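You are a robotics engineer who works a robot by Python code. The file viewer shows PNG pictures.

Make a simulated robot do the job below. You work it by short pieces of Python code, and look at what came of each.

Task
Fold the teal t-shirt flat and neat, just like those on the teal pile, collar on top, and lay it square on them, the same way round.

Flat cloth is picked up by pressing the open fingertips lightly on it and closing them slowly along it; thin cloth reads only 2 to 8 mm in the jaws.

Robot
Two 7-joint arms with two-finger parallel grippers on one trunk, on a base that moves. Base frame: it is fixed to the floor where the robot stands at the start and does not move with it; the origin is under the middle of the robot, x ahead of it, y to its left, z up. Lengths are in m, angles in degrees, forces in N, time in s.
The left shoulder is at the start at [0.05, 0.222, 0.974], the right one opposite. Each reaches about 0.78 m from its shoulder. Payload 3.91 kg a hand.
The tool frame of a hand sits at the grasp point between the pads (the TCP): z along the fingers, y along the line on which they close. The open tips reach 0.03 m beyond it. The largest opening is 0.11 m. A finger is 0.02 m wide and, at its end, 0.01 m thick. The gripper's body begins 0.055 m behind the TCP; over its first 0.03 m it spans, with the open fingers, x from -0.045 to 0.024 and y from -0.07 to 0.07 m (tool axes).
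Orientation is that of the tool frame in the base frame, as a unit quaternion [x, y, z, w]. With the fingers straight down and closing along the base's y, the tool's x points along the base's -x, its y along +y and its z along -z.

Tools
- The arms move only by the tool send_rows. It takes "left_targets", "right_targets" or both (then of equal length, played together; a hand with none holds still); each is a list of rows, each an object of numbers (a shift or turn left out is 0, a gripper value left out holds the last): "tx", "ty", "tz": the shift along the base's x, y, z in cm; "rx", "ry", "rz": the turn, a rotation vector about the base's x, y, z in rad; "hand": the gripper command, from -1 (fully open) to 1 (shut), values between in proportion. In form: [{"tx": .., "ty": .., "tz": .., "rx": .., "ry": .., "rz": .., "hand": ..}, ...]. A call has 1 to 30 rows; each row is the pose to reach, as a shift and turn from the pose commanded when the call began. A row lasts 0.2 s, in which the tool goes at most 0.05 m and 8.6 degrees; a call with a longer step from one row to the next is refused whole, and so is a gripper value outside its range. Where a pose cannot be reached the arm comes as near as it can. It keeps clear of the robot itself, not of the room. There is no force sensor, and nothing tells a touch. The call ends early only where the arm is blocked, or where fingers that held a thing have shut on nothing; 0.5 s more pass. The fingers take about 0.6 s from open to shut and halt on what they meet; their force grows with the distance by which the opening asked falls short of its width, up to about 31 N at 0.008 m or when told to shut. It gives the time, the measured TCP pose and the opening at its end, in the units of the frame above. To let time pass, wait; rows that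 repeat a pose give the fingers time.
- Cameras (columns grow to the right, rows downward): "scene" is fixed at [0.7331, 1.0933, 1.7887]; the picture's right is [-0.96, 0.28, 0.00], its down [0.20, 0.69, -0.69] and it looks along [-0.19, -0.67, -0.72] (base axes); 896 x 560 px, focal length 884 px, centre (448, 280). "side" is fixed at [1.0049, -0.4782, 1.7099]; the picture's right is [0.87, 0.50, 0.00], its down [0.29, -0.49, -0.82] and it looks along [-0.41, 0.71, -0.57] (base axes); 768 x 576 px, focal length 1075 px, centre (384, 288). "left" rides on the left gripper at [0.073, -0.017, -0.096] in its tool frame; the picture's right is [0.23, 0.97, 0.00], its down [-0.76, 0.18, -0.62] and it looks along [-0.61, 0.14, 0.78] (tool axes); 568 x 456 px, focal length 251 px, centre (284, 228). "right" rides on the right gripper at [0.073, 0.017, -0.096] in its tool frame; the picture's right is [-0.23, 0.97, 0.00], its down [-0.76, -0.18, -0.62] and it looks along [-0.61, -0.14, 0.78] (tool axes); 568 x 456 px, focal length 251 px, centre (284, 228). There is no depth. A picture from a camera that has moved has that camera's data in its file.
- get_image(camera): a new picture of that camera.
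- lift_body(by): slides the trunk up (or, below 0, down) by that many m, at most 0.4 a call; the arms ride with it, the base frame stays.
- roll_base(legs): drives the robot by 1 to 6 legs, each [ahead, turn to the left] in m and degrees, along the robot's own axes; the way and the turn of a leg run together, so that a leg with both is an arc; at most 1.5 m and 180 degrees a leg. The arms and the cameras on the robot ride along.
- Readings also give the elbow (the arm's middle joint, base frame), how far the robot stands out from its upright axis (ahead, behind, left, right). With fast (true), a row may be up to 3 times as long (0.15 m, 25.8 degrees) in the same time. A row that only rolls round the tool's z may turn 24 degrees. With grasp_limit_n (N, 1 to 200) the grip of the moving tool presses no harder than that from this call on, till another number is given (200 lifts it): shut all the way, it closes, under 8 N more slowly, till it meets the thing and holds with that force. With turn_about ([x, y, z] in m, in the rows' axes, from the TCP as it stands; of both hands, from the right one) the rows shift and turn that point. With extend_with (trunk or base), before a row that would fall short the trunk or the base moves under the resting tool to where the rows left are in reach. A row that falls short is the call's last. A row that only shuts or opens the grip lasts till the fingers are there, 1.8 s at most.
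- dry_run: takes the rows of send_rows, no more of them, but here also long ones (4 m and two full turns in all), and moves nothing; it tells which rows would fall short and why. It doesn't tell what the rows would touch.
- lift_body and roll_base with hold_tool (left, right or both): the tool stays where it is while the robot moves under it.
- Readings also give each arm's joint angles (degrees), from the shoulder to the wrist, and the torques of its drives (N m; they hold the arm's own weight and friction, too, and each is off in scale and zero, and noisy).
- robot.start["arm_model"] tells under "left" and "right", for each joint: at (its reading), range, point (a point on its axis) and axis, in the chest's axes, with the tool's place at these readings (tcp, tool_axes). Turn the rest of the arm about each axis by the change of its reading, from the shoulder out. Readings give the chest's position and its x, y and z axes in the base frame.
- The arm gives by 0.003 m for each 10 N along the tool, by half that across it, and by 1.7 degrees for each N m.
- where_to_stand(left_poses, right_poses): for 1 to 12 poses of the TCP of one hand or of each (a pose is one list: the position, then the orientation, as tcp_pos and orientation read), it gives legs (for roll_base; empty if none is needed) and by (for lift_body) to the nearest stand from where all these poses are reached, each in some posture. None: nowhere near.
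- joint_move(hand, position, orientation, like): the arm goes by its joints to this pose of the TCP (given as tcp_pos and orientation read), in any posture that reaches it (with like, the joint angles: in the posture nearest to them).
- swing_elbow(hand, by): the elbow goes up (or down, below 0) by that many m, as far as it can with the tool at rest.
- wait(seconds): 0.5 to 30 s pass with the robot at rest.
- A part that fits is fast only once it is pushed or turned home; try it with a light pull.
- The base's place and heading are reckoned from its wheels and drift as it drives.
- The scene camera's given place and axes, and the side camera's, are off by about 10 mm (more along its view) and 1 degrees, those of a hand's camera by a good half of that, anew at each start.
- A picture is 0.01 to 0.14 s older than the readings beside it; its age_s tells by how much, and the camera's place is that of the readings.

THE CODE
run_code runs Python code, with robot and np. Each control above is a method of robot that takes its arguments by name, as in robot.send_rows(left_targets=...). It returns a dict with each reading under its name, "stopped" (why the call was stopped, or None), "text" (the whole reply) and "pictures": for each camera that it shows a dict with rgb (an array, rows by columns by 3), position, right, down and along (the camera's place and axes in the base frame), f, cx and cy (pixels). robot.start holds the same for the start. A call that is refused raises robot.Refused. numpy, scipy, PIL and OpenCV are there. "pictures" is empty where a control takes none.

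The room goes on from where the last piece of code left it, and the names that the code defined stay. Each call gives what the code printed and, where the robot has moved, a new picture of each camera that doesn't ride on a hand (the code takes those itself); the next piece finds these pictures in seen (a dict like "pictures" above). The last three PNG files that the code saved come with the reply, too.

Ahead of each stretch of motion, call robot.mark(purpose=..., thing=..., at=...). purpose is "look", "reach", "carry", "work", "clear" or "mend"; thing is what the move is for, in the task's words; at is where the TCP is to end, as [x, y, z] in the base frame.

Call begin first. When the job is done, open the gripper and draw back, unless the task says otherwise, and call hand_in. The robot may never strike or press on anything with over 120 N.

Request:
begin()

```text
The code runs in /workdir/runs/start0.
time: 0.0
left_tcp_pos: [0.2669, 0.3354, 1.1509]
left_orientation: [-0.001, 1.0, 0.0, 0.001]
left_opening: 0.1099
left_joint angles: [10.9, 139.0, 23.7, 90.4, 145.4, -115.2, 20.1]
left_joint torques: [2.55, 6.14, 3.77, -3.65, 0.0, 0.09, -0.05]
left_elbow: [0.025, 0.411, 1.203]
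right_tcp_pos: [0.3958, 0.0761, 1.1297]
right_orientation: [-0.001, 1.0, 0.001, 0.0]
right_opening: 0.1099
right_joint angles: [147.2, -19.3, -129.9, 33.2, -14.7, 110.8, -134.0]
right_joint torques: [10.13, 6.7, 0.67, -4.85, 0.14, 0.07, -0.02]
right_elbow: [0.21, -0.109, 1.199]
trunk travel left (down, up): [-0.216, 0.267]
robot x, y, heading: [-0.002, -0.0027, 0.0]
stands out: [0.44, 0.29, 0.48, 0.29]
chest position: [0.0, 0.0, 0.9738]
chest axes: [[1.0, 0.0, 0.0], [0.0, 1.0, 0.0], [0.0, 0.0, 1.0]]
at 0 s; pictures: scene, side
```

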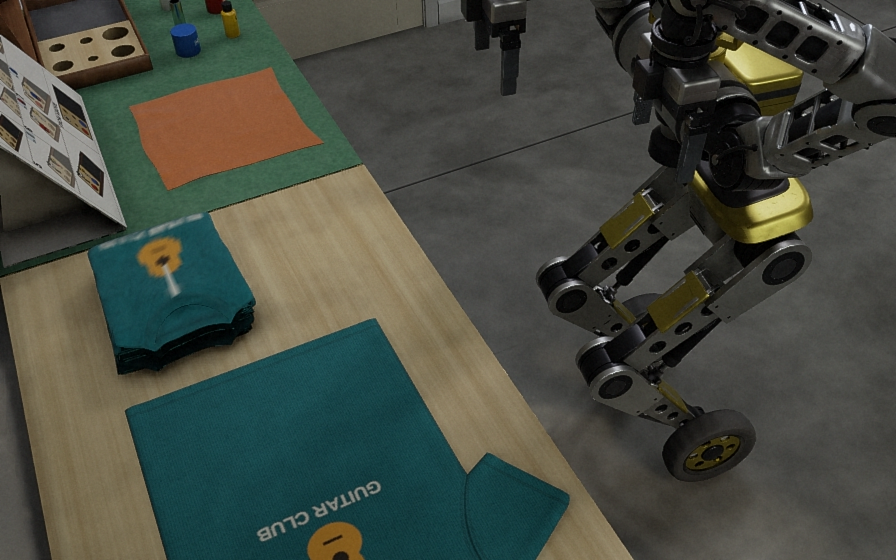

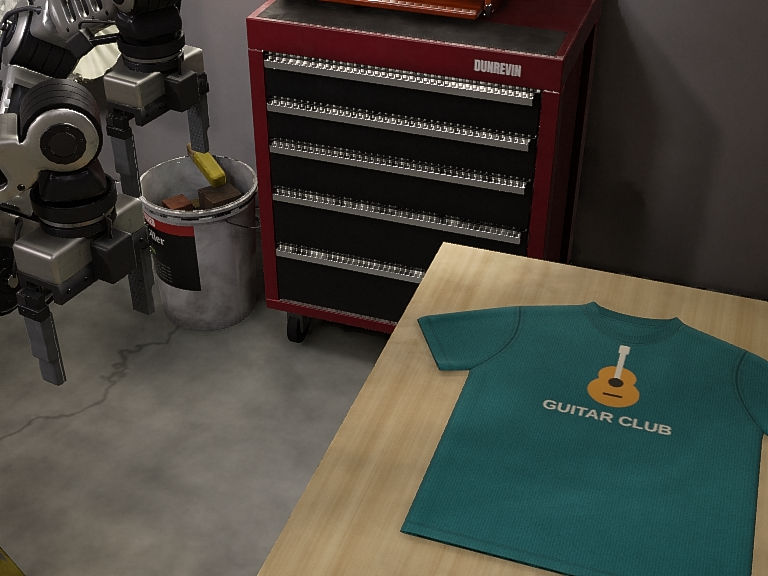

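```python
import numpy as np, json
from PIL import Image
print(robot.start.keys())
print(robot.start['arm_model'])
print(seen.keys())
for k,v in seen.items():
    print(k,{a:b for a,b in v.items() if a!='rgb'})
pics={}
for c in ['scene','side','left','right']:
    r=robot.get_image(camera=c)
    pics[c]=r['pictures'][c]
    print(c,{a:b for a,b in pics[c].items() if a!='rgb'})
    Image.fromarray(pics[c]['rgb']).save(f'{c}0.png')
print(r['text'])
print([m for m in dir(robot) if not m.startswith('_')])
```

```text
dict_keys(['stopped', 'text', 'time', 'left_tcp_pos', 'left_orientation', 'left_opening', 'left_joint angles', 'left_joint torques', 'left_elbow', 'right_tcp_pos', 'right_orientation', 'right_opening', 'right_joint angles', 'right_joint torques', 'right_elbow', 'trunk travel left (down, up)', 'robot x, y, heading', 'stands out', 'chest position', 'chest axes', 'pictures', 'arm_model'])
{'left': {'at': [10.87, 139.03, 23.75, 90.42, 145.38, -115.2, 20.08], 'range': [[-66.0, 170.0], [-23.0, 147.0], [-147.0, 147.0], [2.0, 144.0], [-164.0, 164.0], [-115.0, 115.0], [-172.0, 172.0]], 'point': [[0.05, 0.1578, 0.0], [0.05, 0.2222, 0.0], [0.0373, 0.2808, 0.0662], [0.0246, 0.4113, 0.2293], [0.1002, 0.3959, 0.2835], [0.2667, 0.3354, 0.367], [0.2668, 0.3354, 0.312]], 'axis': [[0.0, -1.0, 0.0], [0.982, 0.0, 0.1887], [0.1424, -0.6557, -0.7415], [0.5087, 0.6911, -0.5135], [-0.8501, 0.3088, -0.4266], [-0.3412, -0.94, -0.0005], [-0.001, -0.0001, 1.0]], 'slides': [False, False, False, False, False, False, False], 'tcp': [0.2669, 0.3354, 0.177], 'tool_axes': [[-1.0, -0.0023, -0.001], [-0.0023, 1.0, 0.0001], [0.001, 0.0001, -1.0]]}, 'right': {'at': [147.2, -19.29, -129.9, 33.18, -14.69, 110.84, -133.96], 'range': [[-66.0, 170.0], [-23.0, 147.0], [-147.0, 147.0], [2.0, 144.0], [-164.0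, 164.0], [-115.0, 115.0], [-172.0, 172.0]], 'point': [[0.05, -0.1578, 0.0], [0.05, -0.2222, 0.0], [0.0956, -0.1927, 0.0708], [0.2102, -0.1094, 0.2249], [0.2688, -0.0559, 0.2759], [0.3957, 0.0758, 0.3458], [0.3957, 0.0759, 0.2908]], 'axis': [[0.0, -1.0, 0.0], [0.8406, 0.0, -0.5417], [0.5113, 0.3304, 0.7934], [-0.7596, 0.6055, 0.2374], [0.6479, 0.6728, 0.3572], [-0.7205, 0.6935, 0.0006], [0.0006, 0.0015, -1.0]], 'slides': [False, False, False, False, False, False, False], 'tcp': [0.3958, 0.0761, 0.1558], 'tool_axes': [[-1.0, -0.0009, -0.0006], [-0.0009, 1.0, 0.0015], [0.0006, 0.0015, -1.0]]}}
dict_keys(['scene', 'side'])
scene {'position': array([0.7331, 1.0933, 1.7887]), 'right': array([-0.9603,  0.279 ,  0.    ]), 'down': array([ 0.2007,  0.6907, -0.6948]), 'along': array([-0.1939, -0.6672, -0.7192]), 'f': 883.7, 'cx': 448.0, 'cy': 280.0, 'age_s': 0.031}
side {'position': array([ 1.0049, -0.4782,  1.7099]), 'right': array([0.8653, 0.5012, 0.    ]), 'down': array([ 0.2861, -0.4939, -0.8211]), 'along': array([-0.4115,  0.7105, -0.5708]), 'f': 1074.8, 'cx': 384.0, 'cy': 288.0, 'age_s': 0.043}
scene {'position': array([0.7331, 1.0933, 1.7887]), 'right': array([-0.9603,  0.279 ,  0.    ]), 'down': array([ 0.2007,  0.6907, -0.6948]), 'along': array([-0.1939, -0.6672, -0.7192]), 'f': 883.7, 'cx': 448.0, 'cy': 280.0, 'age_s': 0.031}
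side {'position': array([ 1.0049, -0.4782,  1.7099]), 'right': array([0.8653, 0.5012, 0.    ]), 'down': array([ 0.2861, -0.4939, -0.8211]), 'along': array([-0.4115,  0.7105, -0.5708]), 'f': 1074.8, 'cx': 384.0, 'cy': 288.0, 'age_s': 0.043}
left {'position': array([0.1936, 0.3191, 1.2452]), 'right': array([-2.290e-01,  9.734e-01, -4.000e-04]), 'down': array([0.7612, 0.1794, 0.6232]), 'along': array([ 0.6067,  0.1425, -0.7821]), 'f': 250.6, 'cx': 284.0, 'cy': 228.0, 'age_s': 0.042}
right {'position': array([0.3232, 0.0916, 1.2249]), 'right': array([2.268e-01, 9.739e-01, 7.000e-04]), 'down': array([ 0.7619, -0.1779,  0.6228]), 'along': array([ 0.6067, -0.1407, -0.7824]), 'f': 250.6, 'cx': 284.0, 'cy': 228.0, 'age_s': 0.017}
taken
['Refused', 'start']
at 0 s; pictures: side0.png, left0.png, right0.png
```

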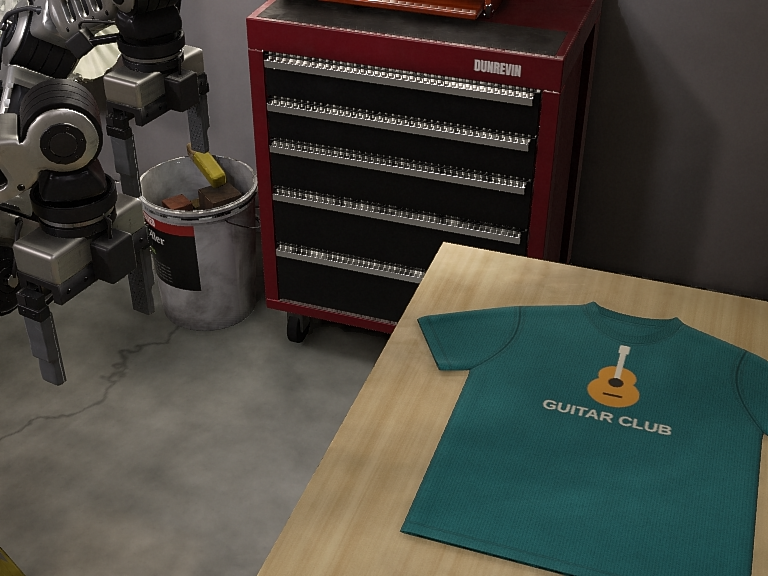

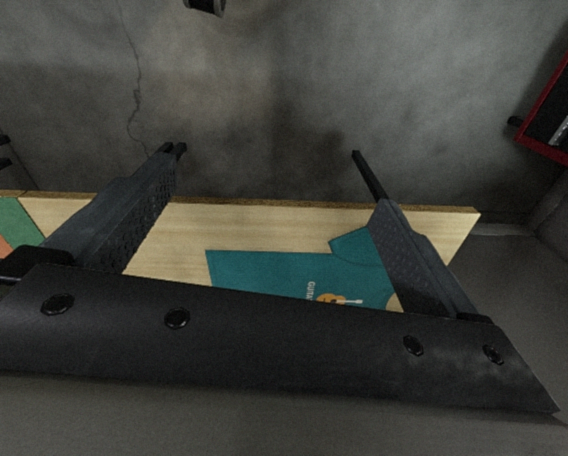

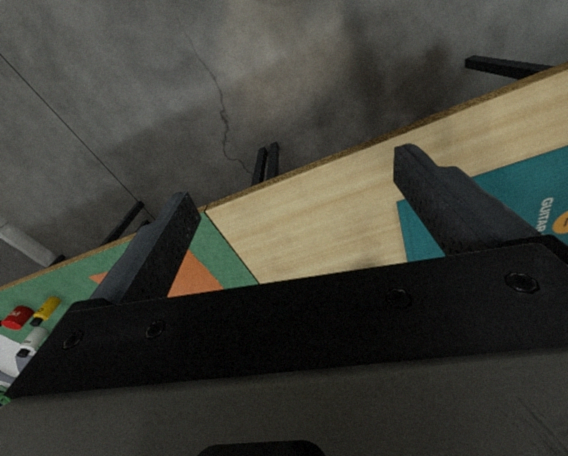

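```python
import cv2
def ray(p,u,v):
    d=p['along']+p['right']*(u-p['cx'])/p['f']+p['down']*(v-p['cy'])/p['f']
    return np.array(p['position']),d/np.linalg.norm(d)
def tri(*obs):
    A=np.zeros((3,3));b=np.zeros(3);R=[]
    for p,u,v in obs:
        o,d=ray(p,u,v);M=np.eye(3)-np.outer(d,d);A+=M;b+=M@o;R.append((o,M))
    x=np.linalg.solve(A,b)
    return x.round(4),[round(float(np.linalg.norm(M@(x-o))),4) for o,M in R]
def onz(p,u,v,z):
    o,d=ray(p,u,v);return (o+d*(z-o[2])/d[2]).round(4)
def proj(p,X):
    X=np.array(X)-p['position'];z=X@p['along']
    return np.stack([p['cx']+p['f']*(X@p['right'])/z,p['cy']+p['f']*(X@p['down'])/z],-1)
def crop(p,x0,y0,x1,y1,s,name,gamma=1.0):
    a=p['rgb'][y0:y1,x0:x1]
    a=(255*(a/255.)**gamma).astype(np.uint8)
    Image.fromarray(cv2.resize(a,None,fx=s,fy=s,interpolation=cv2.INTER_CUBIC)).save(name)
S,D=pics['scene'],pics['side']
print(tri((S,376,320),(D,401,531)))
print(tri((S,487,454),(D,440,369)))
print(tri((S,569,495),(D,417,318)))
print(tri((S,376,320),(D,401,531),(pics['left'],205,250),(pics['right'],397,202)))
print(tri((S,361,165),(pics['right'],205,209)))
print(tri((D,443,243),(pics['left'],480,213)))
crop(S,70,195,280,390,5,'pile.png',0.6)
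crop(D,390,270,768,576,3,'shirt.png',0.7)
crop(S,100,300,600,560,2,'shirt2.png',0.7)
```

```text
(array([0.6022, 0.241 , 0.8138]), [0.0076, 0.0076])
(array([0.5146, 0.5072, 0.8192]), [0.0043, 0.0043])
(array([0.435 , 0.5914, 0.819 ]), [0.0037, 0.0037])
(array([0.6103, 0.2384, 0.8278]), [0.0169, 0.0081, 0.0086, 0.0067])
(array([ 0.5445, -0.1091,  0.8313]), [0.0058, 0.0058])
(array([0.3868, 0.7705, 0.8289]), [0.0015, 0.0015])
at 0 s; pictures: pile.png, shirt.png, shirt2.png
```

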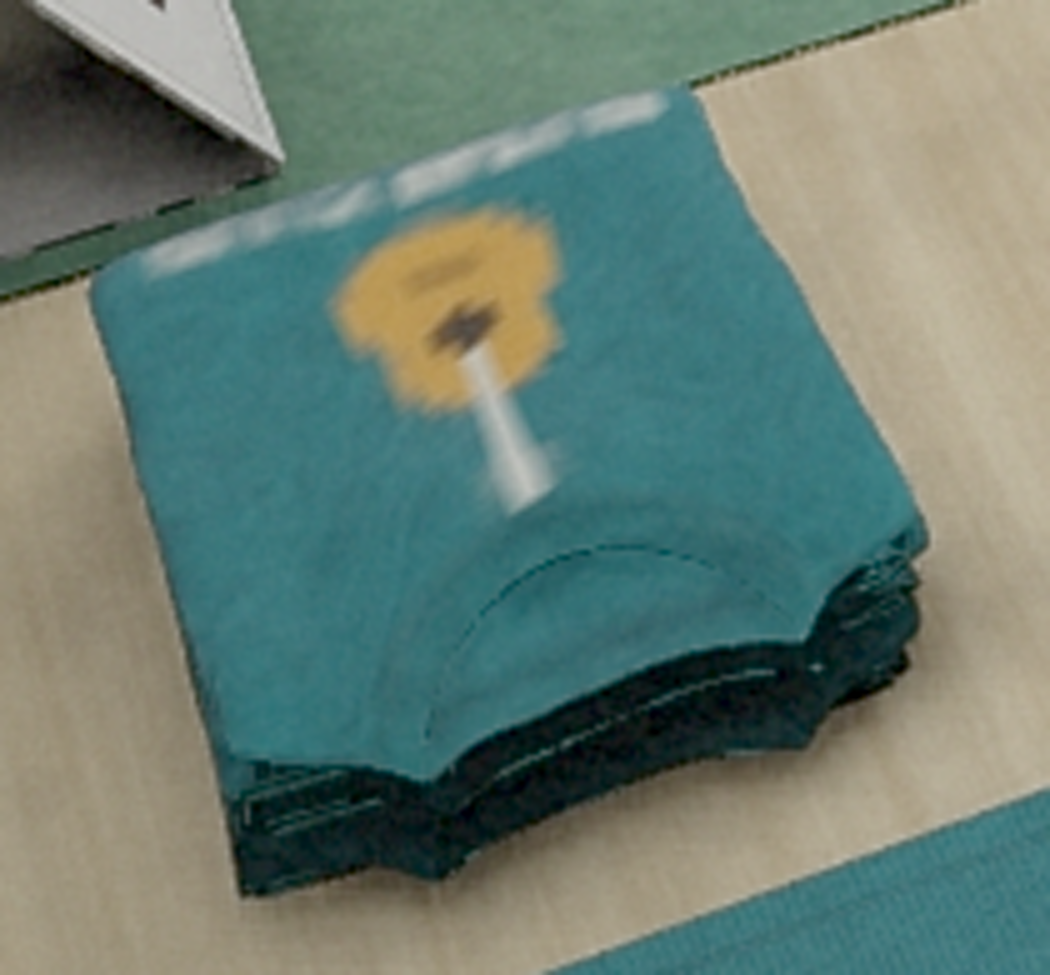

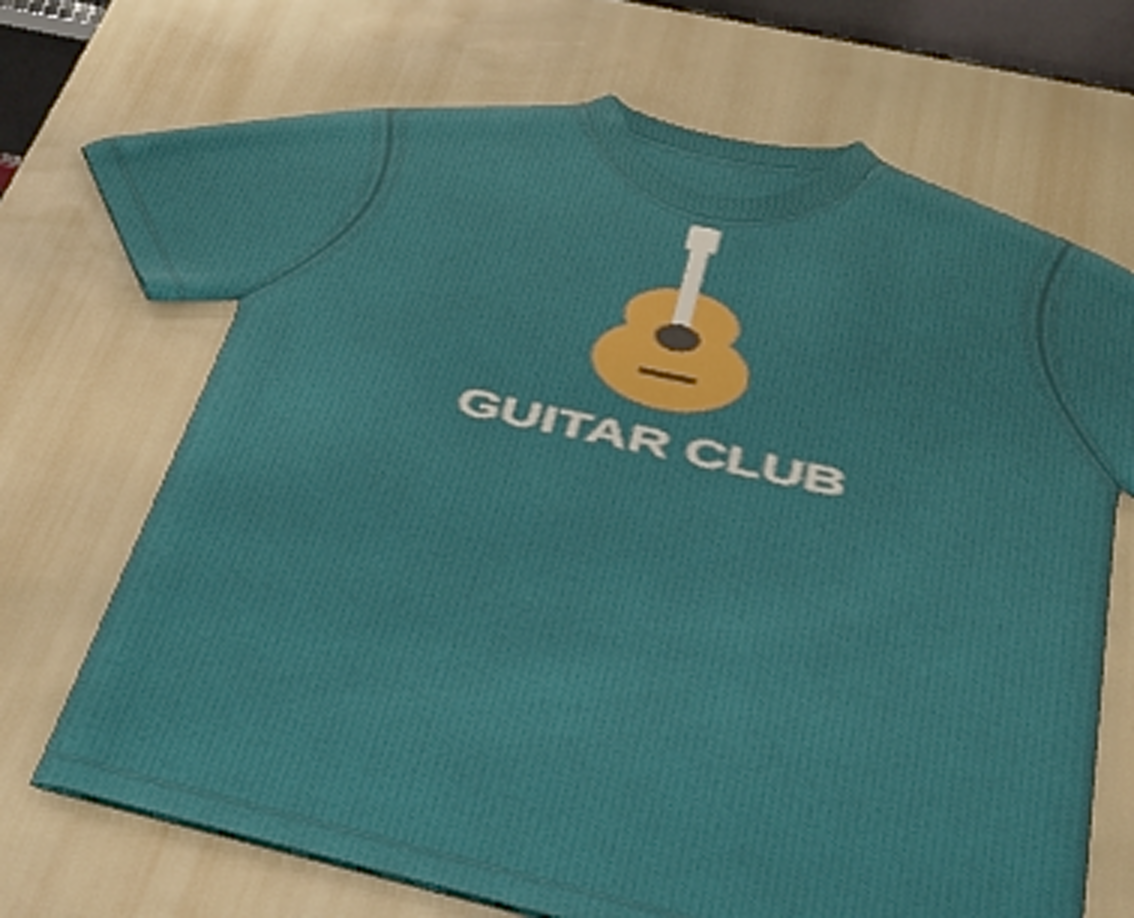

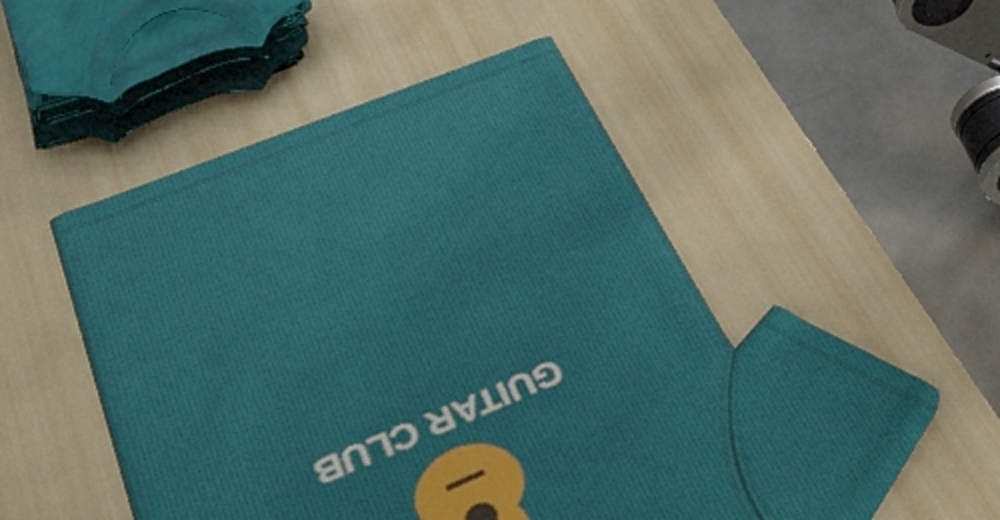

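```python
def ortho(p,z,xr=(0.3,1.3),yr=(-0.25,0.95),res=0.001,gamma=0.7,grid=True,T=None):
    # picture: up=+x, left=+y
    xs=np.arange(xr[1],xr[0],-res);ys=np.arange(yr[1],yr[0],-res)
    Y,X=np.meshgrid(ys,xs)
    P=np.stack([X,Y,np.full_like(X,z)],-1)
    if T is not None: P=T(P)
    uv=proj(p,P).astype(np.float32)
    im=cv2.remap(p['rgb'],uv[...,0]-0.5,uv[...,1]-0.5,cv2.INTER_CUBIC)
    im=(255*(im/255.)**gamma).astype(np.uint8)
    if grid:
        ov=im.copy()
        for x in np.arange(np.ceil(xr[0]*10)/10,xr[1],0.1):
            r=int(round((xr[1]-x)/res));cv2.line(ov,(0,r),(im.shape[1],r),(255,255,0),1);cv2.putText(im,f'{x:.1f}',(2,r-2),0,0.45,(255,0,0),1);cv2.putText(ov,f'{x:.1f}',(2,r-2),0,0.45,(255,0,0),1)
        for y in np.arange(np.ceil(yr[0]*10)/10,yr[1],0.1):
            c=int(round((yr[1]-y)/res));cv2.line(ov,(c,0),(c,im.shape[0]),(255,255,0),1);cv2.putText(im,f'{y:.1f}',(c+2,14),0,0.45,(255,0,0),1);cv2.putText(ov,f'{y:.1f}',(c+2,14),0,0.45,(255,0,0),1)
        im=cv2.addWeighted(im,0.7,ov,0.3,0)
    return im
Image.fromarray(ortho(S,0.82)).save('oS.png')
Image.fromarray(ortho(D,0.82)).save('oD.png')
```

```text
at 0 s; pictures: oS.png, oD.png
```

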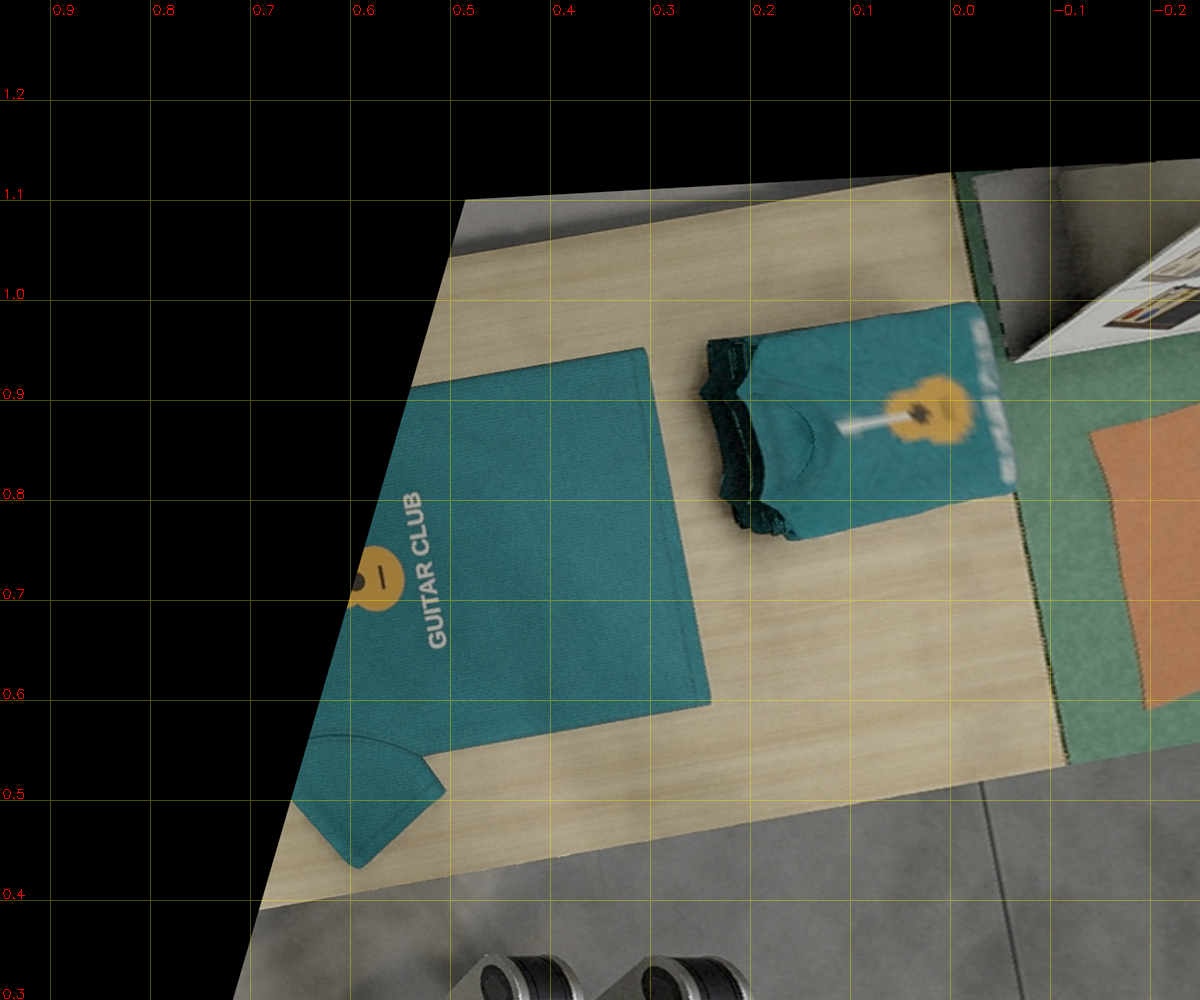

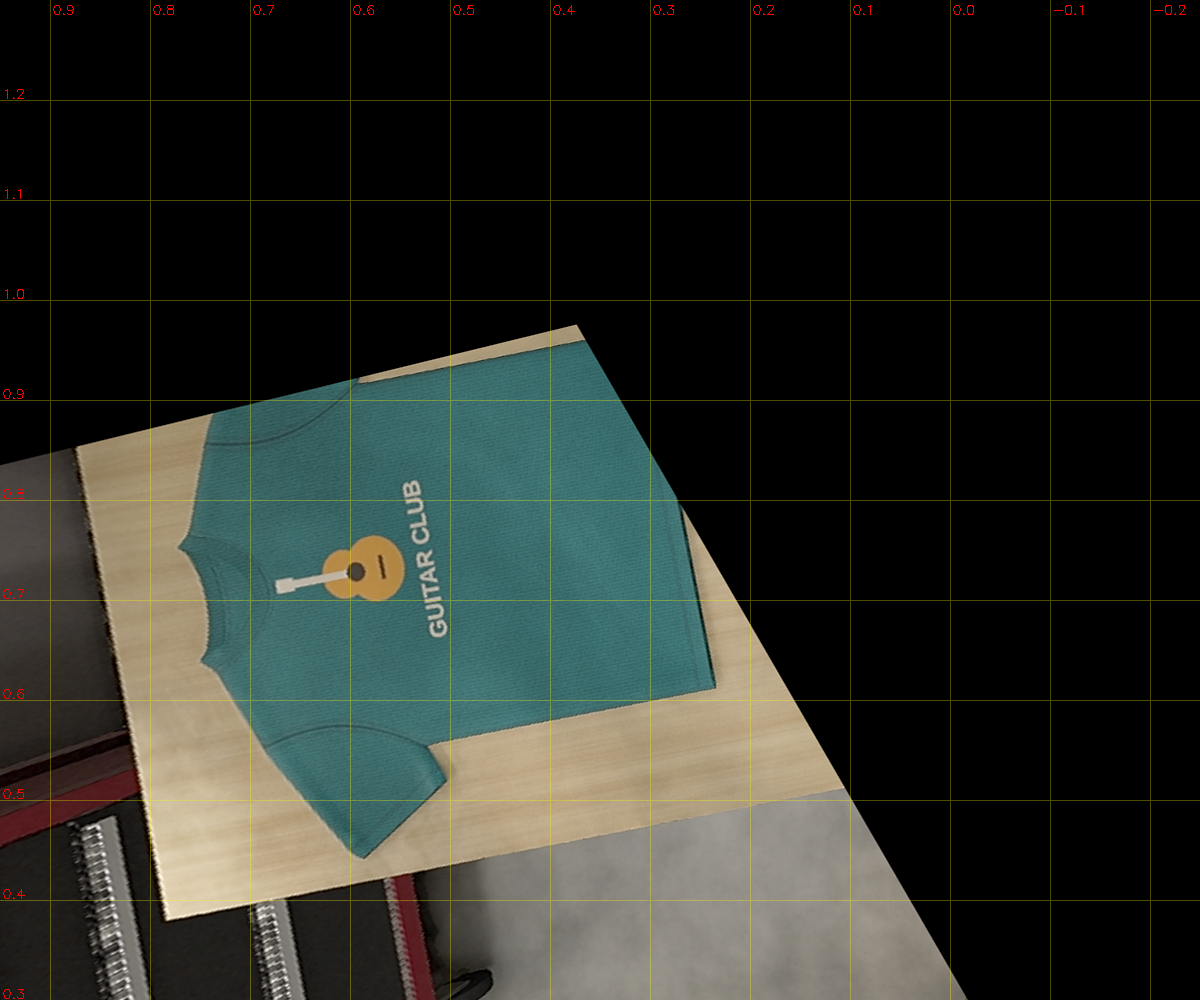

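```python
def onplane(p,u,v,n,c):
    o,d=ray(p,u,v);n=np.array(n,float);return (o+d*(c-o@n)/(d@n)).round(3)
for y in (0.15,0.2,0.25,0.29):
    print(y,'wheel',onplane(S,712,453,[0,1,0],y),'knee',onplane(S,612,385,[0,1,0],y),'kneefront',onplane(S,577,365,[0,1,0],y-0.04),'hip',onplane(S,785,265,[0,1,0],y),'rknee',onplane(S,570,297,[0,1,0],-y+0.08), 'pelvis',onplane(S,700,205,[0,1,0],y-0.15))
L0,R0=pics['left'],pics['right']
print('legs',onz(R0,262,150,0),onz(R0,274,145,0),onz(L0,168,145,0),onz(L0,183,146,0))
print('left leg',onz(L0,356,153,0),onz(R0,468,62,0))
crop(S,480,0,896,500,2,'robot.png',0.6)
crop(L0,0,0,568,330,2,'l.png',0.6)
crop(R0,0,0,568,400,2,'r.png',0.6)
print(robot.start['text'])
```

```text
0.15 wheel [-0.195  0.15  -0.009] knee [0.117 0.15  0.371] kneefront [0.18  0.11  0.409] hip [-0.195  0.15   0.623] rknee [ 0.123 -0.07   0.404] pelvis [-0.087  0.     0.672]
0.2 wheel [-0.146  0.2    0.086] knee [0.15  0.2   0.446] kneefront [0.209 0.16  0.479] hip [-0.146  0.2    0.685] rknee [ 0.097 -0.12   0.344] pelvis [-0.05   0.05   0.723]
0.25 wheel [-0.097  0.25   0.181] knee [0.182 0.25  0.521] kneefront [0.237 0.21  0.549] hip [-0.097  0.25   0.747] rknee [ 0.071 -0.17   0.285] pelvis [-0.012  0.1    0.774]
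0.29 wheel [-0.057  0.29   0.257] knee [0.209 0.29  0.581] kneefront [0.259 0.25  0.605] hip [-0.058  0.29   0.796] rknee [ 0.05  -0.21   0.237] pelvis [0.018 0.14  0.815]
legs [ 0.7619 -0.1227  0.    ] [ 0.751  -0.0579  0.    ] [ 0.7739 -0.1439  0.    ] [ 0.7619 -0.0706  0.    ]
left leg [0.596  0.7927 0.    ] [0.5986 0.8015 0.    ]
time: 0.0
left_tcp_pos: [0.2669, 0.3354, 1.1509]
left_orientation: [-0.001, 1.0, 0.0, 0.001]
left_opening: 0.1099
left_joint angles: [10.9, 139.0, 23.7, 90.4, 145.4, -115.2, 20.1]
left_joint torques: [2.55, 6.14, 3.77, -3.65, 0.0, 0.09, -0.05]
left_elbow: [0.025, 0.411, 1.203]
right_tcp_pos: [0.3958, 0.0761, 1.1297]
right_orientation: [-0.001, 1.0, 0.001, 0.0]
right_opening: 0.1099
right_joint angles: [147.2, -19.3, -129.9, 33.2, -14.7, 110.8, -134.0]
right_joint torques: [10.13, 6.7, 0.67, -4.85, 0.14, 0.07, -0.02]
right_elbow: [0.21, -0.109, 1.199]
trunk travel left (down, up): [-0.216, 0.267]
robot x, y, heading: [-0.002, -0.0027, 0.0]
stands out: [0.44, 0.29, 0.48, 0.29]
chest position: [0.0, 0.0, 0.9738]
chest axes: [[1.0, 0.0, 0.0], [0.0, 1.0, 0.0], [0.0, 0.0, 1.0]]
at 0 s; pictures: robot.png, l.png, r.png
```

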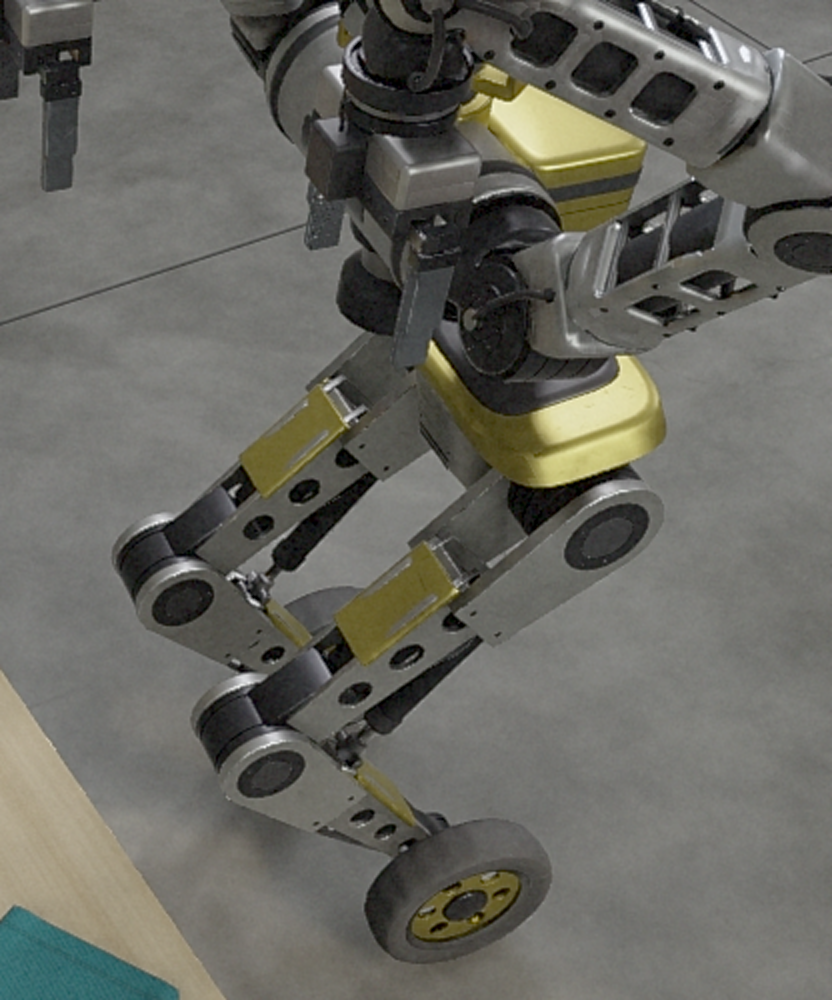

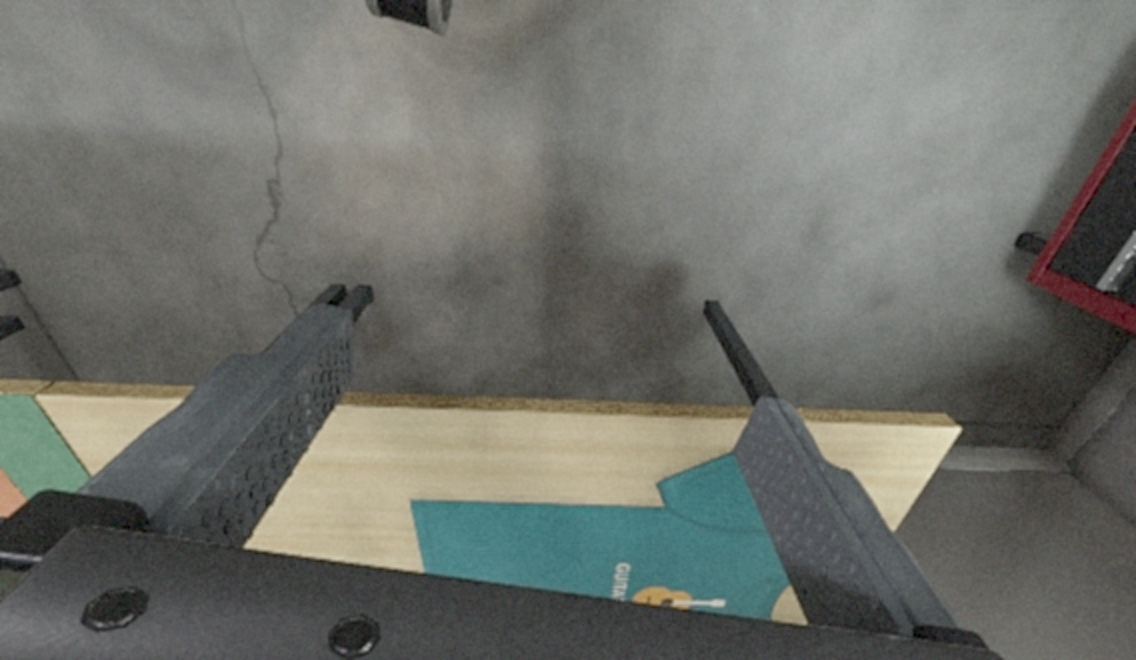

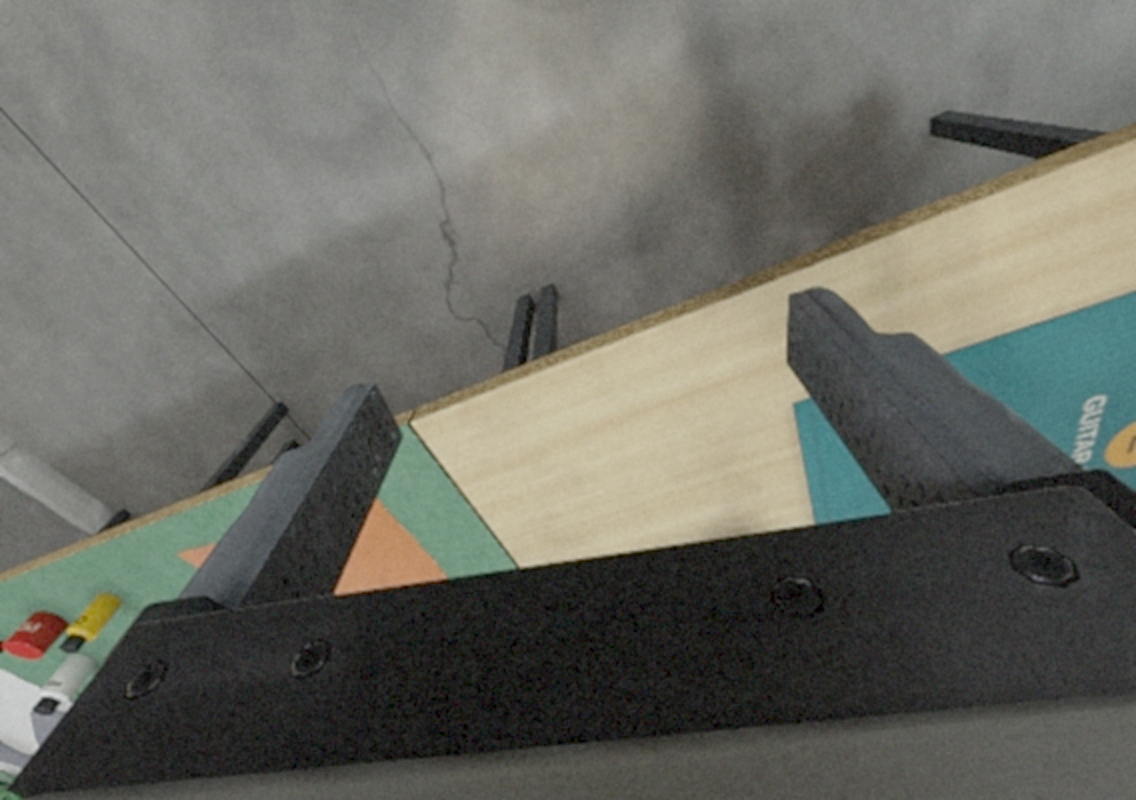

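```python
from scipy.spatial.transform import Rotation as Rot
from scipy.optimize import least_squares
TH=np.radians(10.2);O=np.array([0.541,-0.116,0]);U=np.array([np.cos(TH),np.sin(TH),0]);V=np.array([-np.sin(TH),np.cos(TH),0]);Z=np.array([0,0,1.])
RT=np.stack([U,V,Z],1)
def W(p): return O+np.asarray(p,float)@RT.T
def Tb(p): return ((np.asarray(p,float)-O)@RT).round(4)
zt=0.823
for nm,(a,b) in dict(card=(127,227),tabNR=(361,165),tabFR=(0,278),pilebotFar=(118.6,373.6),pilebotNear=(251.5,329)).items(): print(nm,Tb(onz(S,a,b,zt)))
c=Tb(onz(S,127,227,zt))
for (a,b) in [(0,150),(60,186)]:
    print('card edge',Tb(onplane(S,a,b,V,W(c)@V)))
for h in (0.04,0.05,0.06,0.07):
    print(h,[tuple(Tb(onz(S,70+a/5,195+b/5,zt+h))[:2]) for a,b in [(88,280),(697,85),(925,515),(222,752),(430,778),(805,640)]])
AM=robot.start['arm_model']
def fk(side,q,full=False):
    m=AM[side];R=np.eye(3);t=np.zeros(3);pts=[];axs=[]
    for i in range(7):
        p=np.array(m['point'][i]);a=np.array(m['axis'][i]);a=a/np.linalg.norm(a)
        pts.append(R@p+t);axs.append(R@a)
        Ri=Rot.from_rotvec(a*np.radians(q[i]-m['at'][i])).as_matrix()
        t=R@(p-Ri@p)+t;R=R@Ri
    P=R@np.array(m['tcp'])+t;Rt=R@np.array(m['tool_axes']).T
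    return (P,Rt,np.array(pts),np.array(axs)) if full else (P,Rt)
for s in ('left','right'):
    P,Rt,pts,axs=fk(s,[0]*7,True);print(s,P.round(3),Rt.round(2),pts.round(3),axs.round(2),sep='\n')
crop(S,0,0,260,300,3,'card.png',0.6)
```

```text
card [ 0.3992 -0.0162  0.823 ]
tabNR [2.00e-04 4.40e-03 8.23e-01]
tabFR [0.5975 0.0134 0.823 ]
pilebotFar [0.4748 0.2793 0.823 ]
pilebotNear [0.2859 0.2825 0.823 ]
card edge [ 0.5254 -0.0163  1.021 ]
card edge [ 0.4695 -0.0164  0.935 ]
0.04 [(np.float64(0.4641), np.float64(0.0598)), (np.float64(0.2756), np.float64(0.055)), (np.float64(0.2683), np.float64(0.2646)), (np.float64(0.4667), np.float64(0.2642)), (np.float64(0.4182), np.float64(0.2985)), (np.float64(0.3129), np.float64(0.2955))]
0.05 [(np.float64(0.4634), np.float64(0.0717)), (np.float64(0.277), np.float64(0.0669)), (np.float64(0.2698), np.float64(0.2743)), (np.float64(0.466), np.float64(0.2739)), (np.float64(0.418), np.float64(0.3077)), (np.float64(0.3138), np.float64(0.3047))]
0.06 [(np.float64(0.4628), np.float64(0.0835)), (np.float64(0.2783), np.float64(0.0788)), (np.float64(0.2713), np.float64(0.2839)), (np.float64(0.4653), np.float64(0.2835)), (np.float64(0.4178), np.float64(0.317)), (np.float64(0.3149), np.float64(0.314))]
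0.07 [(np.float64(0.4622), np.float64(0.0954)), (np.float64(0.2798), np.float64(0.0907)), (np.float64(0.2727), np.float64(0.2935)), (np.float64(0.4646), np.float64(0.2932)), (np.float64(0.4177), np.float64(0.3263)), (np.float64(0.3159), np.float64(0.3234))]
left
[ 0.05   0.222 -0.776]
[[-1.  0.  0.]
 [ 0.  1. -0.]
 [-0. -0. -1.]]
[[ 0.05   0.158  0.   ]
 [ 0.05   0.222  0.   ]
 [ 0.05   0.222 -0.089]
 [ 0.07   0.222 -0.298]
 [ 0.05   0.222 -0.39 ]
 [ 0.05   0.222 -0.586]
 [ 0.05   0.222 -0.641]]
[[ 0. -1.  0.]
 [ 1.  0.  0.]
 [-0.  0.  1.]
 [-0. -1.  0.]
 [-0.  0.  1.]
 [-0. -1.  0.]
 [-0.  0.  1.]]
right
[ 0.05  -0.222 -0.776]
[[-1.  0.  0.]
 [ 0.  1.  0.]
 [-0.  0. -1.]]
[[ 0.05  -0.158  0.   ]
 [ 0.05  -0.222  0.   ]
 [ 0.05  -0.222 -0.089]
 [ 0.07  -0.222 -0.298]
 [ 0.05  -0.222 -0.39 ]
 [ 0.05  -0.222 -0.586]
 [ 0.05  -0.222 -0.641]]
[[ 0. -1.  0.]
 [-1.  0. -0.]
 [ 0.  0. -1.]
 [ 0. -1. -0.]
 [ 0.  0. -1.]
 [ 0. -1. -0.]
 [ 0.  0. -1.]]
at 0 s; pictures: card.png
```

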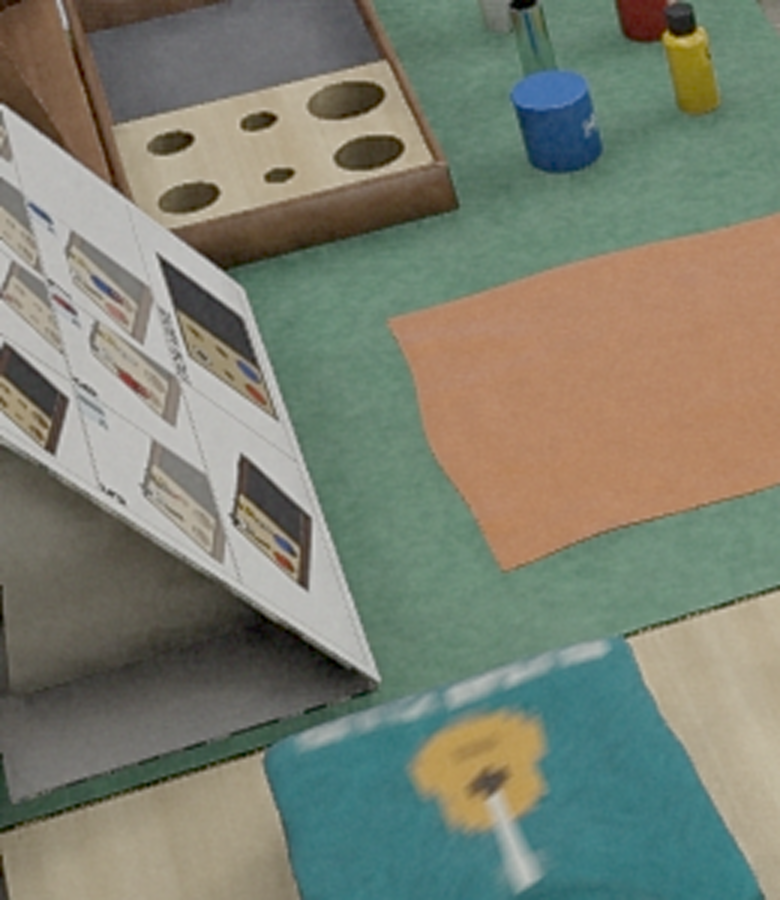

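```python
R0m=np.diag([-1.,1,-1])
def Rz(a): return Rot.from_euler('z',a,degrees=True).as_matrix()
def ori(yaw,tu=0,tv=0):
    # table frame; tu: fingers point toward +u by tu deg; tv: toward +v
    return Rot.from_rotvec([np.radians(tv),0,0]).as_matrix()@Rot.from_rotvec([0,-np.radians(tu),0]).as_matrix()@Rz(yaw)@R0m
print(ori(0,30,0)[:,2],ori(0,0,30)[:,2])
def rodr(a,t):
    K=np.array([[0,-a[2],a[1]],[a[2],0,-a[0]],[-a[1],a[0],0]]);return np.eye(3)+np.sin(t)*K+(1-np.cos(t))*K@K
_M={s:(np.array(AM[s]['point']),np.array(AM[s]['axis'])/np.linalg.norm(AM[s]['axis'],axis=1)[:,None],np.array(AM[s]['at']),np.array(AM[s]['tcp']),np.array(AM[s]['tool_axes']).T) for s in AM}
def fk(side,q,full=False):
    PT,AX,AT,TCP,TA=_M[side];R=np.eye(3);t=np.zeros(3);pts=[];axs=[]
    for i in range(7):
        pts.append(R@PT[i]+t);axs.append(R@AX[i])
        Ri=rodr(AX[i],np.radians(q[i]-AT[i]));t=R@(PT[i]-Ri@PT[i])+t;R=R@Ri
    return (R@TCP+t,R@TA,np.array(pts),np.array(axs)) if full else (R@TCP+t,R@TA)
RG=np.array(AM['left']['range']);MID=RG.mean(1);HALF=(RG[:,1]-RG[:,0])/2
def ik(side,P,R,q0,it=120,wm=1.0):
    q=np.array(q0,float)
    for k in range(it):
        p,r,pts,axs=fk(side,q,True)
        e=np.r_[P-p,0.3*Rot.from_matrix(R@r.T).as_rotvec()]
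        J=np.vstack([np.cross(axs,p-pts).T,0.3*axs.T])
        x=(q-MID)/HALF
        w=1/(1+20*np.abs(x)**12)
        Jw=J*w
        Jp=(w[:,None]*Jw.T)@np.linalg.inv(Jw@Jw.T+1e-4*np.eye(6))
        g=-wm*0.3*x**5*(k<it-25)
        dq=Jp@e+(np.eye(7)-Jp@J)@g
        dq*=min(1,0.25/max(1e-9,np.abs(dq).max()))
        q=np.clip(q+np.degrees(dq),RG[:,0],RG[:,1])
    p,r=fk(side,q)
    return q,np.linalg.norm(P-p)+0.3*np.linalg.norm(Rot.from_matrix(R@r.T).as_rotvec())
def tochest(base,P,R):
    u,v,th,zc=base;Rb=Rz(th);return Rb.T@(np.array(P)-[u,v,zc]),Rb.T@R
def chk(base,side,P,R,q0,nm=''):
    p,r=tochest(base,P,R);q,e=ik(side,p,r,q0)
    pts=fk(side,q,True)[2];el=Rz(base[2])@pts[3]+[base[0],base[1],base[3]]
    print(f'{nm:8s}{side:6s}err {e:.4f} q',q.round(0),'margin',np.minimum(q-RG[:,0],RG[:,1]-q).min().round(0),'elbow',el.round(2))
    return q
QN={'left':[30,40,-30,80,30,-60,0],'right':[30,40,-30,80,30,-60,0]}
for base in [(-0.2,0.32,0,1.2),(-0.2,0.32,8,1.2)]:
  print(base)
  for side,yaw,v0 in (('left',-90,0.785),('left',90,0.785),('right',90,0.355),('right',-90,0.355)):
    print(yaw)
    q=chk(base,side,[0.208,v0,0.853],ori(yaw),QN[side],'grasp')
    q=chk(base,side,[0.12,v0-0.1,1.23],ori(yaw,30),q,'top')
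    q=chk(base,side,[0.26,v0-0.1,1.03],ori(yaw,30),q,'rev')
    q=chk(base,side,[0.07,v0-0.1,0.86],ori(yaw,45),q,'end')
```

```text
[ 0.5        0.        -0.8660254] [ 0.         0.5       -0.8660254]
(-0.2, 0.32, 0, 1.2)
-90
grasp   left  err 0.0000 q [ 47.  72. -65.  85.  79. -73. -79.] margin 42.0 elbow [-0.06  0.82  1.13]
top     left  err 0.0000 q [ 42. 115.  -8. 127. 113. -80. -60.] margin 17.0 elbow [-0.22  0.81  1.3 ]
rev     left  err 0.0000 q [-28. 115.  14. 116.  81. -42. -44.] margin 28.0 elbow [-0.07  0.81  1.31]
end     left  err 0.0000 q [ -0.  98. -69. 134. -36. -44.  31.] margin 10.0 elbow [-0.14  0.84  1.23]
90
grasp   left  err 0.0000 q [ 44.  72. -62.  85.  78. -74. 101.] margin 41.0 elbow [-0.07  0.82  1.13]
top     left  err 0.0000 q [ 41. 117.  -8. 127. 114. -78. 119.] margin 17.0 elbow [-0.22  0.81  1.31]
rev     left  err 0.0000 q [-33. 110.  22. 116.  79. -48. 135.] margin 28.0 elbow [-0.08  0.82  1.28]
end     left  err 0.0000 q [-37.  -1.  37. 134.  42. -62.  60.] margin 10.0 elbow [-0.32  0.55  0.95]
90
grasp   right err 0.0000 q [ 71.   7. -96.  82.  72. -79. -12.] margin 30.0 elbow [0.13 0.08 1.1 ]
top     right err 0.0000 q [139.  30. -91. 125. 108. -88.   5.] margin 19.0 elbow [ 0.03 -0.03  1.4 ]
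rev     right err 0.0000 q [ 98.  29. -99. 114.  63. -81.  -1.] margin 30.0 elbow [ 0.12 -0.03  1.23]
end     right err 0.0000 q [-22.  14. -51. 132. -42. -77. -43.] margin 12.0 elbow [-0.25  0.04  0.92]
-90
grasp   right err 0.0000 q [  44.    1.  -61.   82.   39. -103.  152.] margin 12.0 elbow [0.06 0.11 0.99]
top     right err 0.0000 q [ 168.   23. -119.  125.  125.  -63.  172.] margin 0.0 elbow [-0.08 -0.    1.47]
rev     right err 0.0590 q [ 142.   -2. -147.  110.  108.  -28.  172.] margin 0.0 elbow [0.05 0.12 1.42]
end     right err 0.0002 q [  35.   28. -101.  132.  164.  106.    5.] margin 0.0 elbow [ 0.   -0.03  0.97]
(-0.2, 0.32, 8, 1.2)
-90
grasp   left  err 0.0000 q [ 61.  59. -77.  77.  78. -75. -80.] margin 40.0 elbow [-0.07  0.81  1.12]
top     left  err 0.0000 q [137.  80. -96. 123. 101. -94. -53.] margin 21.0 elbow [-0.17  0.84  1.25]
rev     left  err 0.0000 q [ 76.  66. -74. 109.  68. -70. -54.] margin 35.0 elbow [-0.08  0.83  1.17]
end     left  err 0.0000 q [  9.  90. -66. 132. -19. -38.   9.] margin 12.0 elbow [-0.21  0.84  1.19]
90
grasp   left  err 0.0000 q [ 60.  59. -75.  77.  78. -75.  99.] margin 40.0 elbow [-0.07  0.81  1.12]
top     left  err 0.0000 q [137.  80. -97. 123. 101. -94. 127.] margin 21.0 elbow [-0.17  0.84  1.25]
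rev     left  err 0.0000 q [ 61.  63. -55. 109.  65. -77. 123.] margin 35.0 elbow [-0.08  0.82  1.14]
end     left  err 0.0261 q [  96.   97. -147.  133.   -7.  -33.  172.] margin 0.0 elbow [-0.24  0.84  1.18]
90
grasp   right err 0.0000 q [ 71.  17. -96.  91.  72. -79.  -6.] margin 36.0 elbow [0.16 0.08 1.1 ]
top     right err 0.0000 q [143.  37. -93. 130. 111. -91.   9.] margin 14.0 elbow [ 0.05 -0.03  1.4 ]
rev     right err 0.0000 q [  99.   39. -101.  122.   63.  -83.    4.] margin 22.0 elbow [ 0.14 -0.03  1.23]
end     right err 0.0000 q [-26.  16. -48. 135. -46. -79. -37.] margin 9.0 elbow [-0.22  0.02  0.93]
-90
grasp   right err 0.0000 q [  40.    9.  -56.   91.   39. -106.  156.] margin 9.0 elbow [0.08 0.1  0.98]
top     right err 0.0245 q [ 170.   29. -122.  129.  126.  -68.  172.] margin 0.0 elbow [-0.04 -0.01  1.46]
rev     right err 0.0000 q [  54.   29.  -51.  122.   38. -114.  159.] margin 1.0 elbow [0.12 0.01 1.05]
end     right err 0.0000 q [-38.   4. -38. 135. -48. -66. 131.] margin 9.0 elbow [-0.29  0.07  0.95]
at 0 s; pictures: none, as the robot has not moved
```

```python
def arcs(x,y,th,legs):
    for s,a in legs:
        a=np.radians(a);t=np.radians(th)
        c=s*(np.sinc(a/2/np.pi));x+=c*np.cos(t+a/2);y+=c*np.sin(t+a/2);th+=np.degrees(a)
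    return np.array([x,y,th])
goal=W([-0.29,0.48,0]);x0,y0,th0=robot.start['robot x, y, heading']
f=lambda p: np.r_[(arcs(x0,y0,th0,[(p[0],p[1]),(p[2],10.2-p[1])])[:2]-goal[:2])*100,(p[0]-p[2])*10]
sol=least_squares(f,[0.2,90,0.2]).x;print(goal,sol)
d=goal[:2]-[x0,y0];print(np.hypot(*d),np.degrees(np.arctan2(d[1],d[0])))
print('cabinet',Tb(onz(D,297,338,0)),Tb(onz(D,200,330,0)))
for zz in (0.8,0.9,1.0): print(Tb(onz(D,247,18,zz)),Tb(onz(D,563,60,zz)))
print(robot.where_to_stand(left_poses=[list(W([0.208,0.778,0.853]))+list(Rot.from_matrix(RT@ori(-90)).as_quat())],right_poses=[list(W([0.208,0.355,0.853]))+list(Rot.from_matrix(RT@ori(90)).as_quat())])['text'])
```

```text
[0.1705826  0.30505932 0.        ] [  0.20772606 116.25657331   0.20772606]
0.3528463554156924 60.71754179983303
cabinet [-0.5798  1.582   0.    ] [-0.8344  1.5267  0.    ]
[-0.7253  1.7171  0.8   ] [0.0167 1.7239 0.8   ]
[-0.6025  1.4802  0.9   ] [0.0581 1.4862 0.9   ]
[-0.4796  1.2433  1.    ] [0.0994 1.2485 1.    ]
legs: [[0.0, 36.9], [0.375, 0.0], [0.0, -36.9]]
by: 0.0
at 0 s; pictures: scene, side
```

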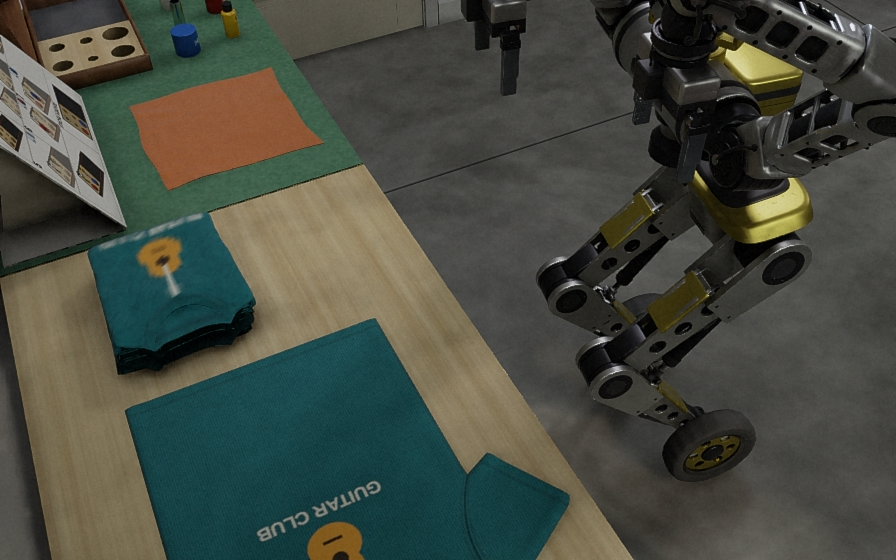

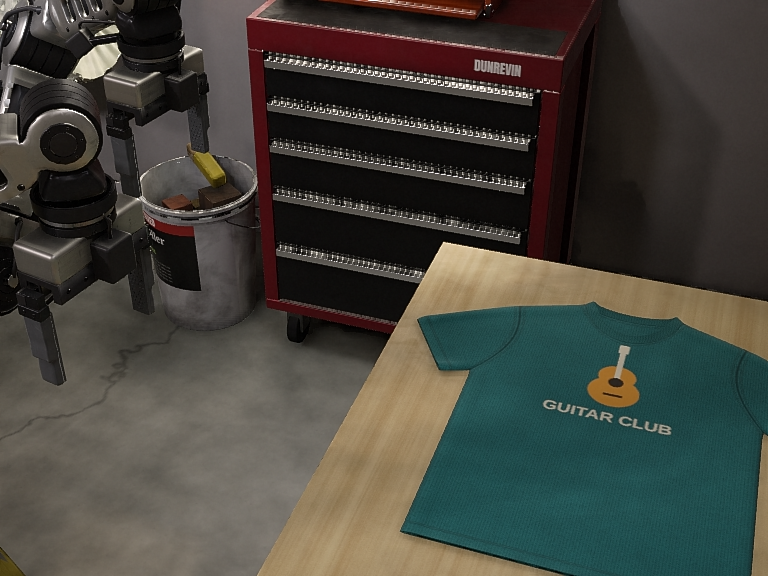

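```python
LOG=[]
def st(r,show=True):
    global last
    last=r
    if show:
        print('t',r['time'],'stopped',r['stopped'])
        for s in ('left','right'):
            Rm=RT.T@Rot.from_quat(r[s+'_orientation']).as_matrix()
            print(s,'uvz',Tb(r[s+'_tcp_pos']),'z_ax',Rm[:,2].round(3),'x_ax',Rm[:,0].round(3),'open',r[s+'_opening'],'\n   q',r[s+'_joint angles'],'tau',r[s+'_joint torques'],'elbow',Tb(r[s+'_elbow']).round(2))
        b=r['robot x, y, heading'];print('base',b,Tb([b[0],b[1],0])[:2],'chest',r['chest position'],r['stands out'])
    return r
def snap(tag,cams=('scene','side','left','right')):
    out={}
    for c in cams: out[c]=robot.get_image(camera=c)['pictures'][c]
    LOG.append((tag,out,last));return out
last=robot.start;LOG.append(('start',pics,last))
robot.mark(purpose='reach',thing='teal t-shirt',at=list(W([0.208,0.778,0.853])))
st(robot.lift_body(by=0.2))
r=st(robot.roll_base(legs=[[0,60.7],[0.353,0],[0,-50.5]]))
P1=snap('stand')
for c in ('left','right'): crop(P1[c],0,0,568,456,2,c+'.png',0.7)
```

```text
t 3.0 stopped None
left uvz [-0.1896  0.4931  1.3506] z_ax [ 0.002 -0.    -1.   ] x_ax [-0.985  0.175 -0.002] open 0.1099 
   q [10.9, 139.1, 23.6, 90.3, 145.4, -115.2, 20.0] tau [2.28, 6.29, 3.69, -4.01, 0.02, 0.01, -0.1] elbow [-0.42  0.61  1.4 ]
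right uvz [-0.109   0.2146  1.329 ] z_ax [ 0.     0.002 -1.   ] x_ax [-0.985  0.175 -0.   ] open 0.1099 
   q [147.2, -19.1, -129.7, 33.4, -14.9, 110.7, -133.9] tau [9.52, 6.47, 0.48, -5.26, 0.14, 0.12, -0.07] elbow [-0.32  0.06  1.4 ]
base [-0.002, -0.0027, 0.0] [-0.5144  0.2077] chest [0.0001, 0.0, 1.1733] [0.44, 0.29, 0.48, 0.29]
t 10.5 stopped None
left uvz [-0.0392  0.8325  1.3508] z_ax [ 0.002 -0.    -1.   ] x_ax [-1.    -0.012 -0.002] open 0.1099 
   q [10.9, 139.2, 23.7, 90.3, 145.5, -115.2, 20.0] tau [2.87, 5.64, 3.61, -3.62, 0.01, 0.08, -0.08] elbow [-0.28  0.91  1.4 ]
right uvz [0.0924 0.5754 1.3298] z_ax [ 0.002  0.002 -1.   ] x_ax [-1.    -0.01  -0.002] open 0.1099 
   q [147.0, -19.4, -129.5, 32.7, -15.1, 111.1, -133.8] tau [9.82, 6.58, 0.59, -4.78, 0.11, 0.1, -0.01] elbow [-0.09  0.39  1.4 ]
base [0.1597, 0.3173, 10.8] [-0.2985  0.494 ] chest [0.1555, 0.3175, 1.1733] [0.44, 0.29, 0.48, 0.29]
at 11 s; pictures: scene, side, left.png, right.png
```

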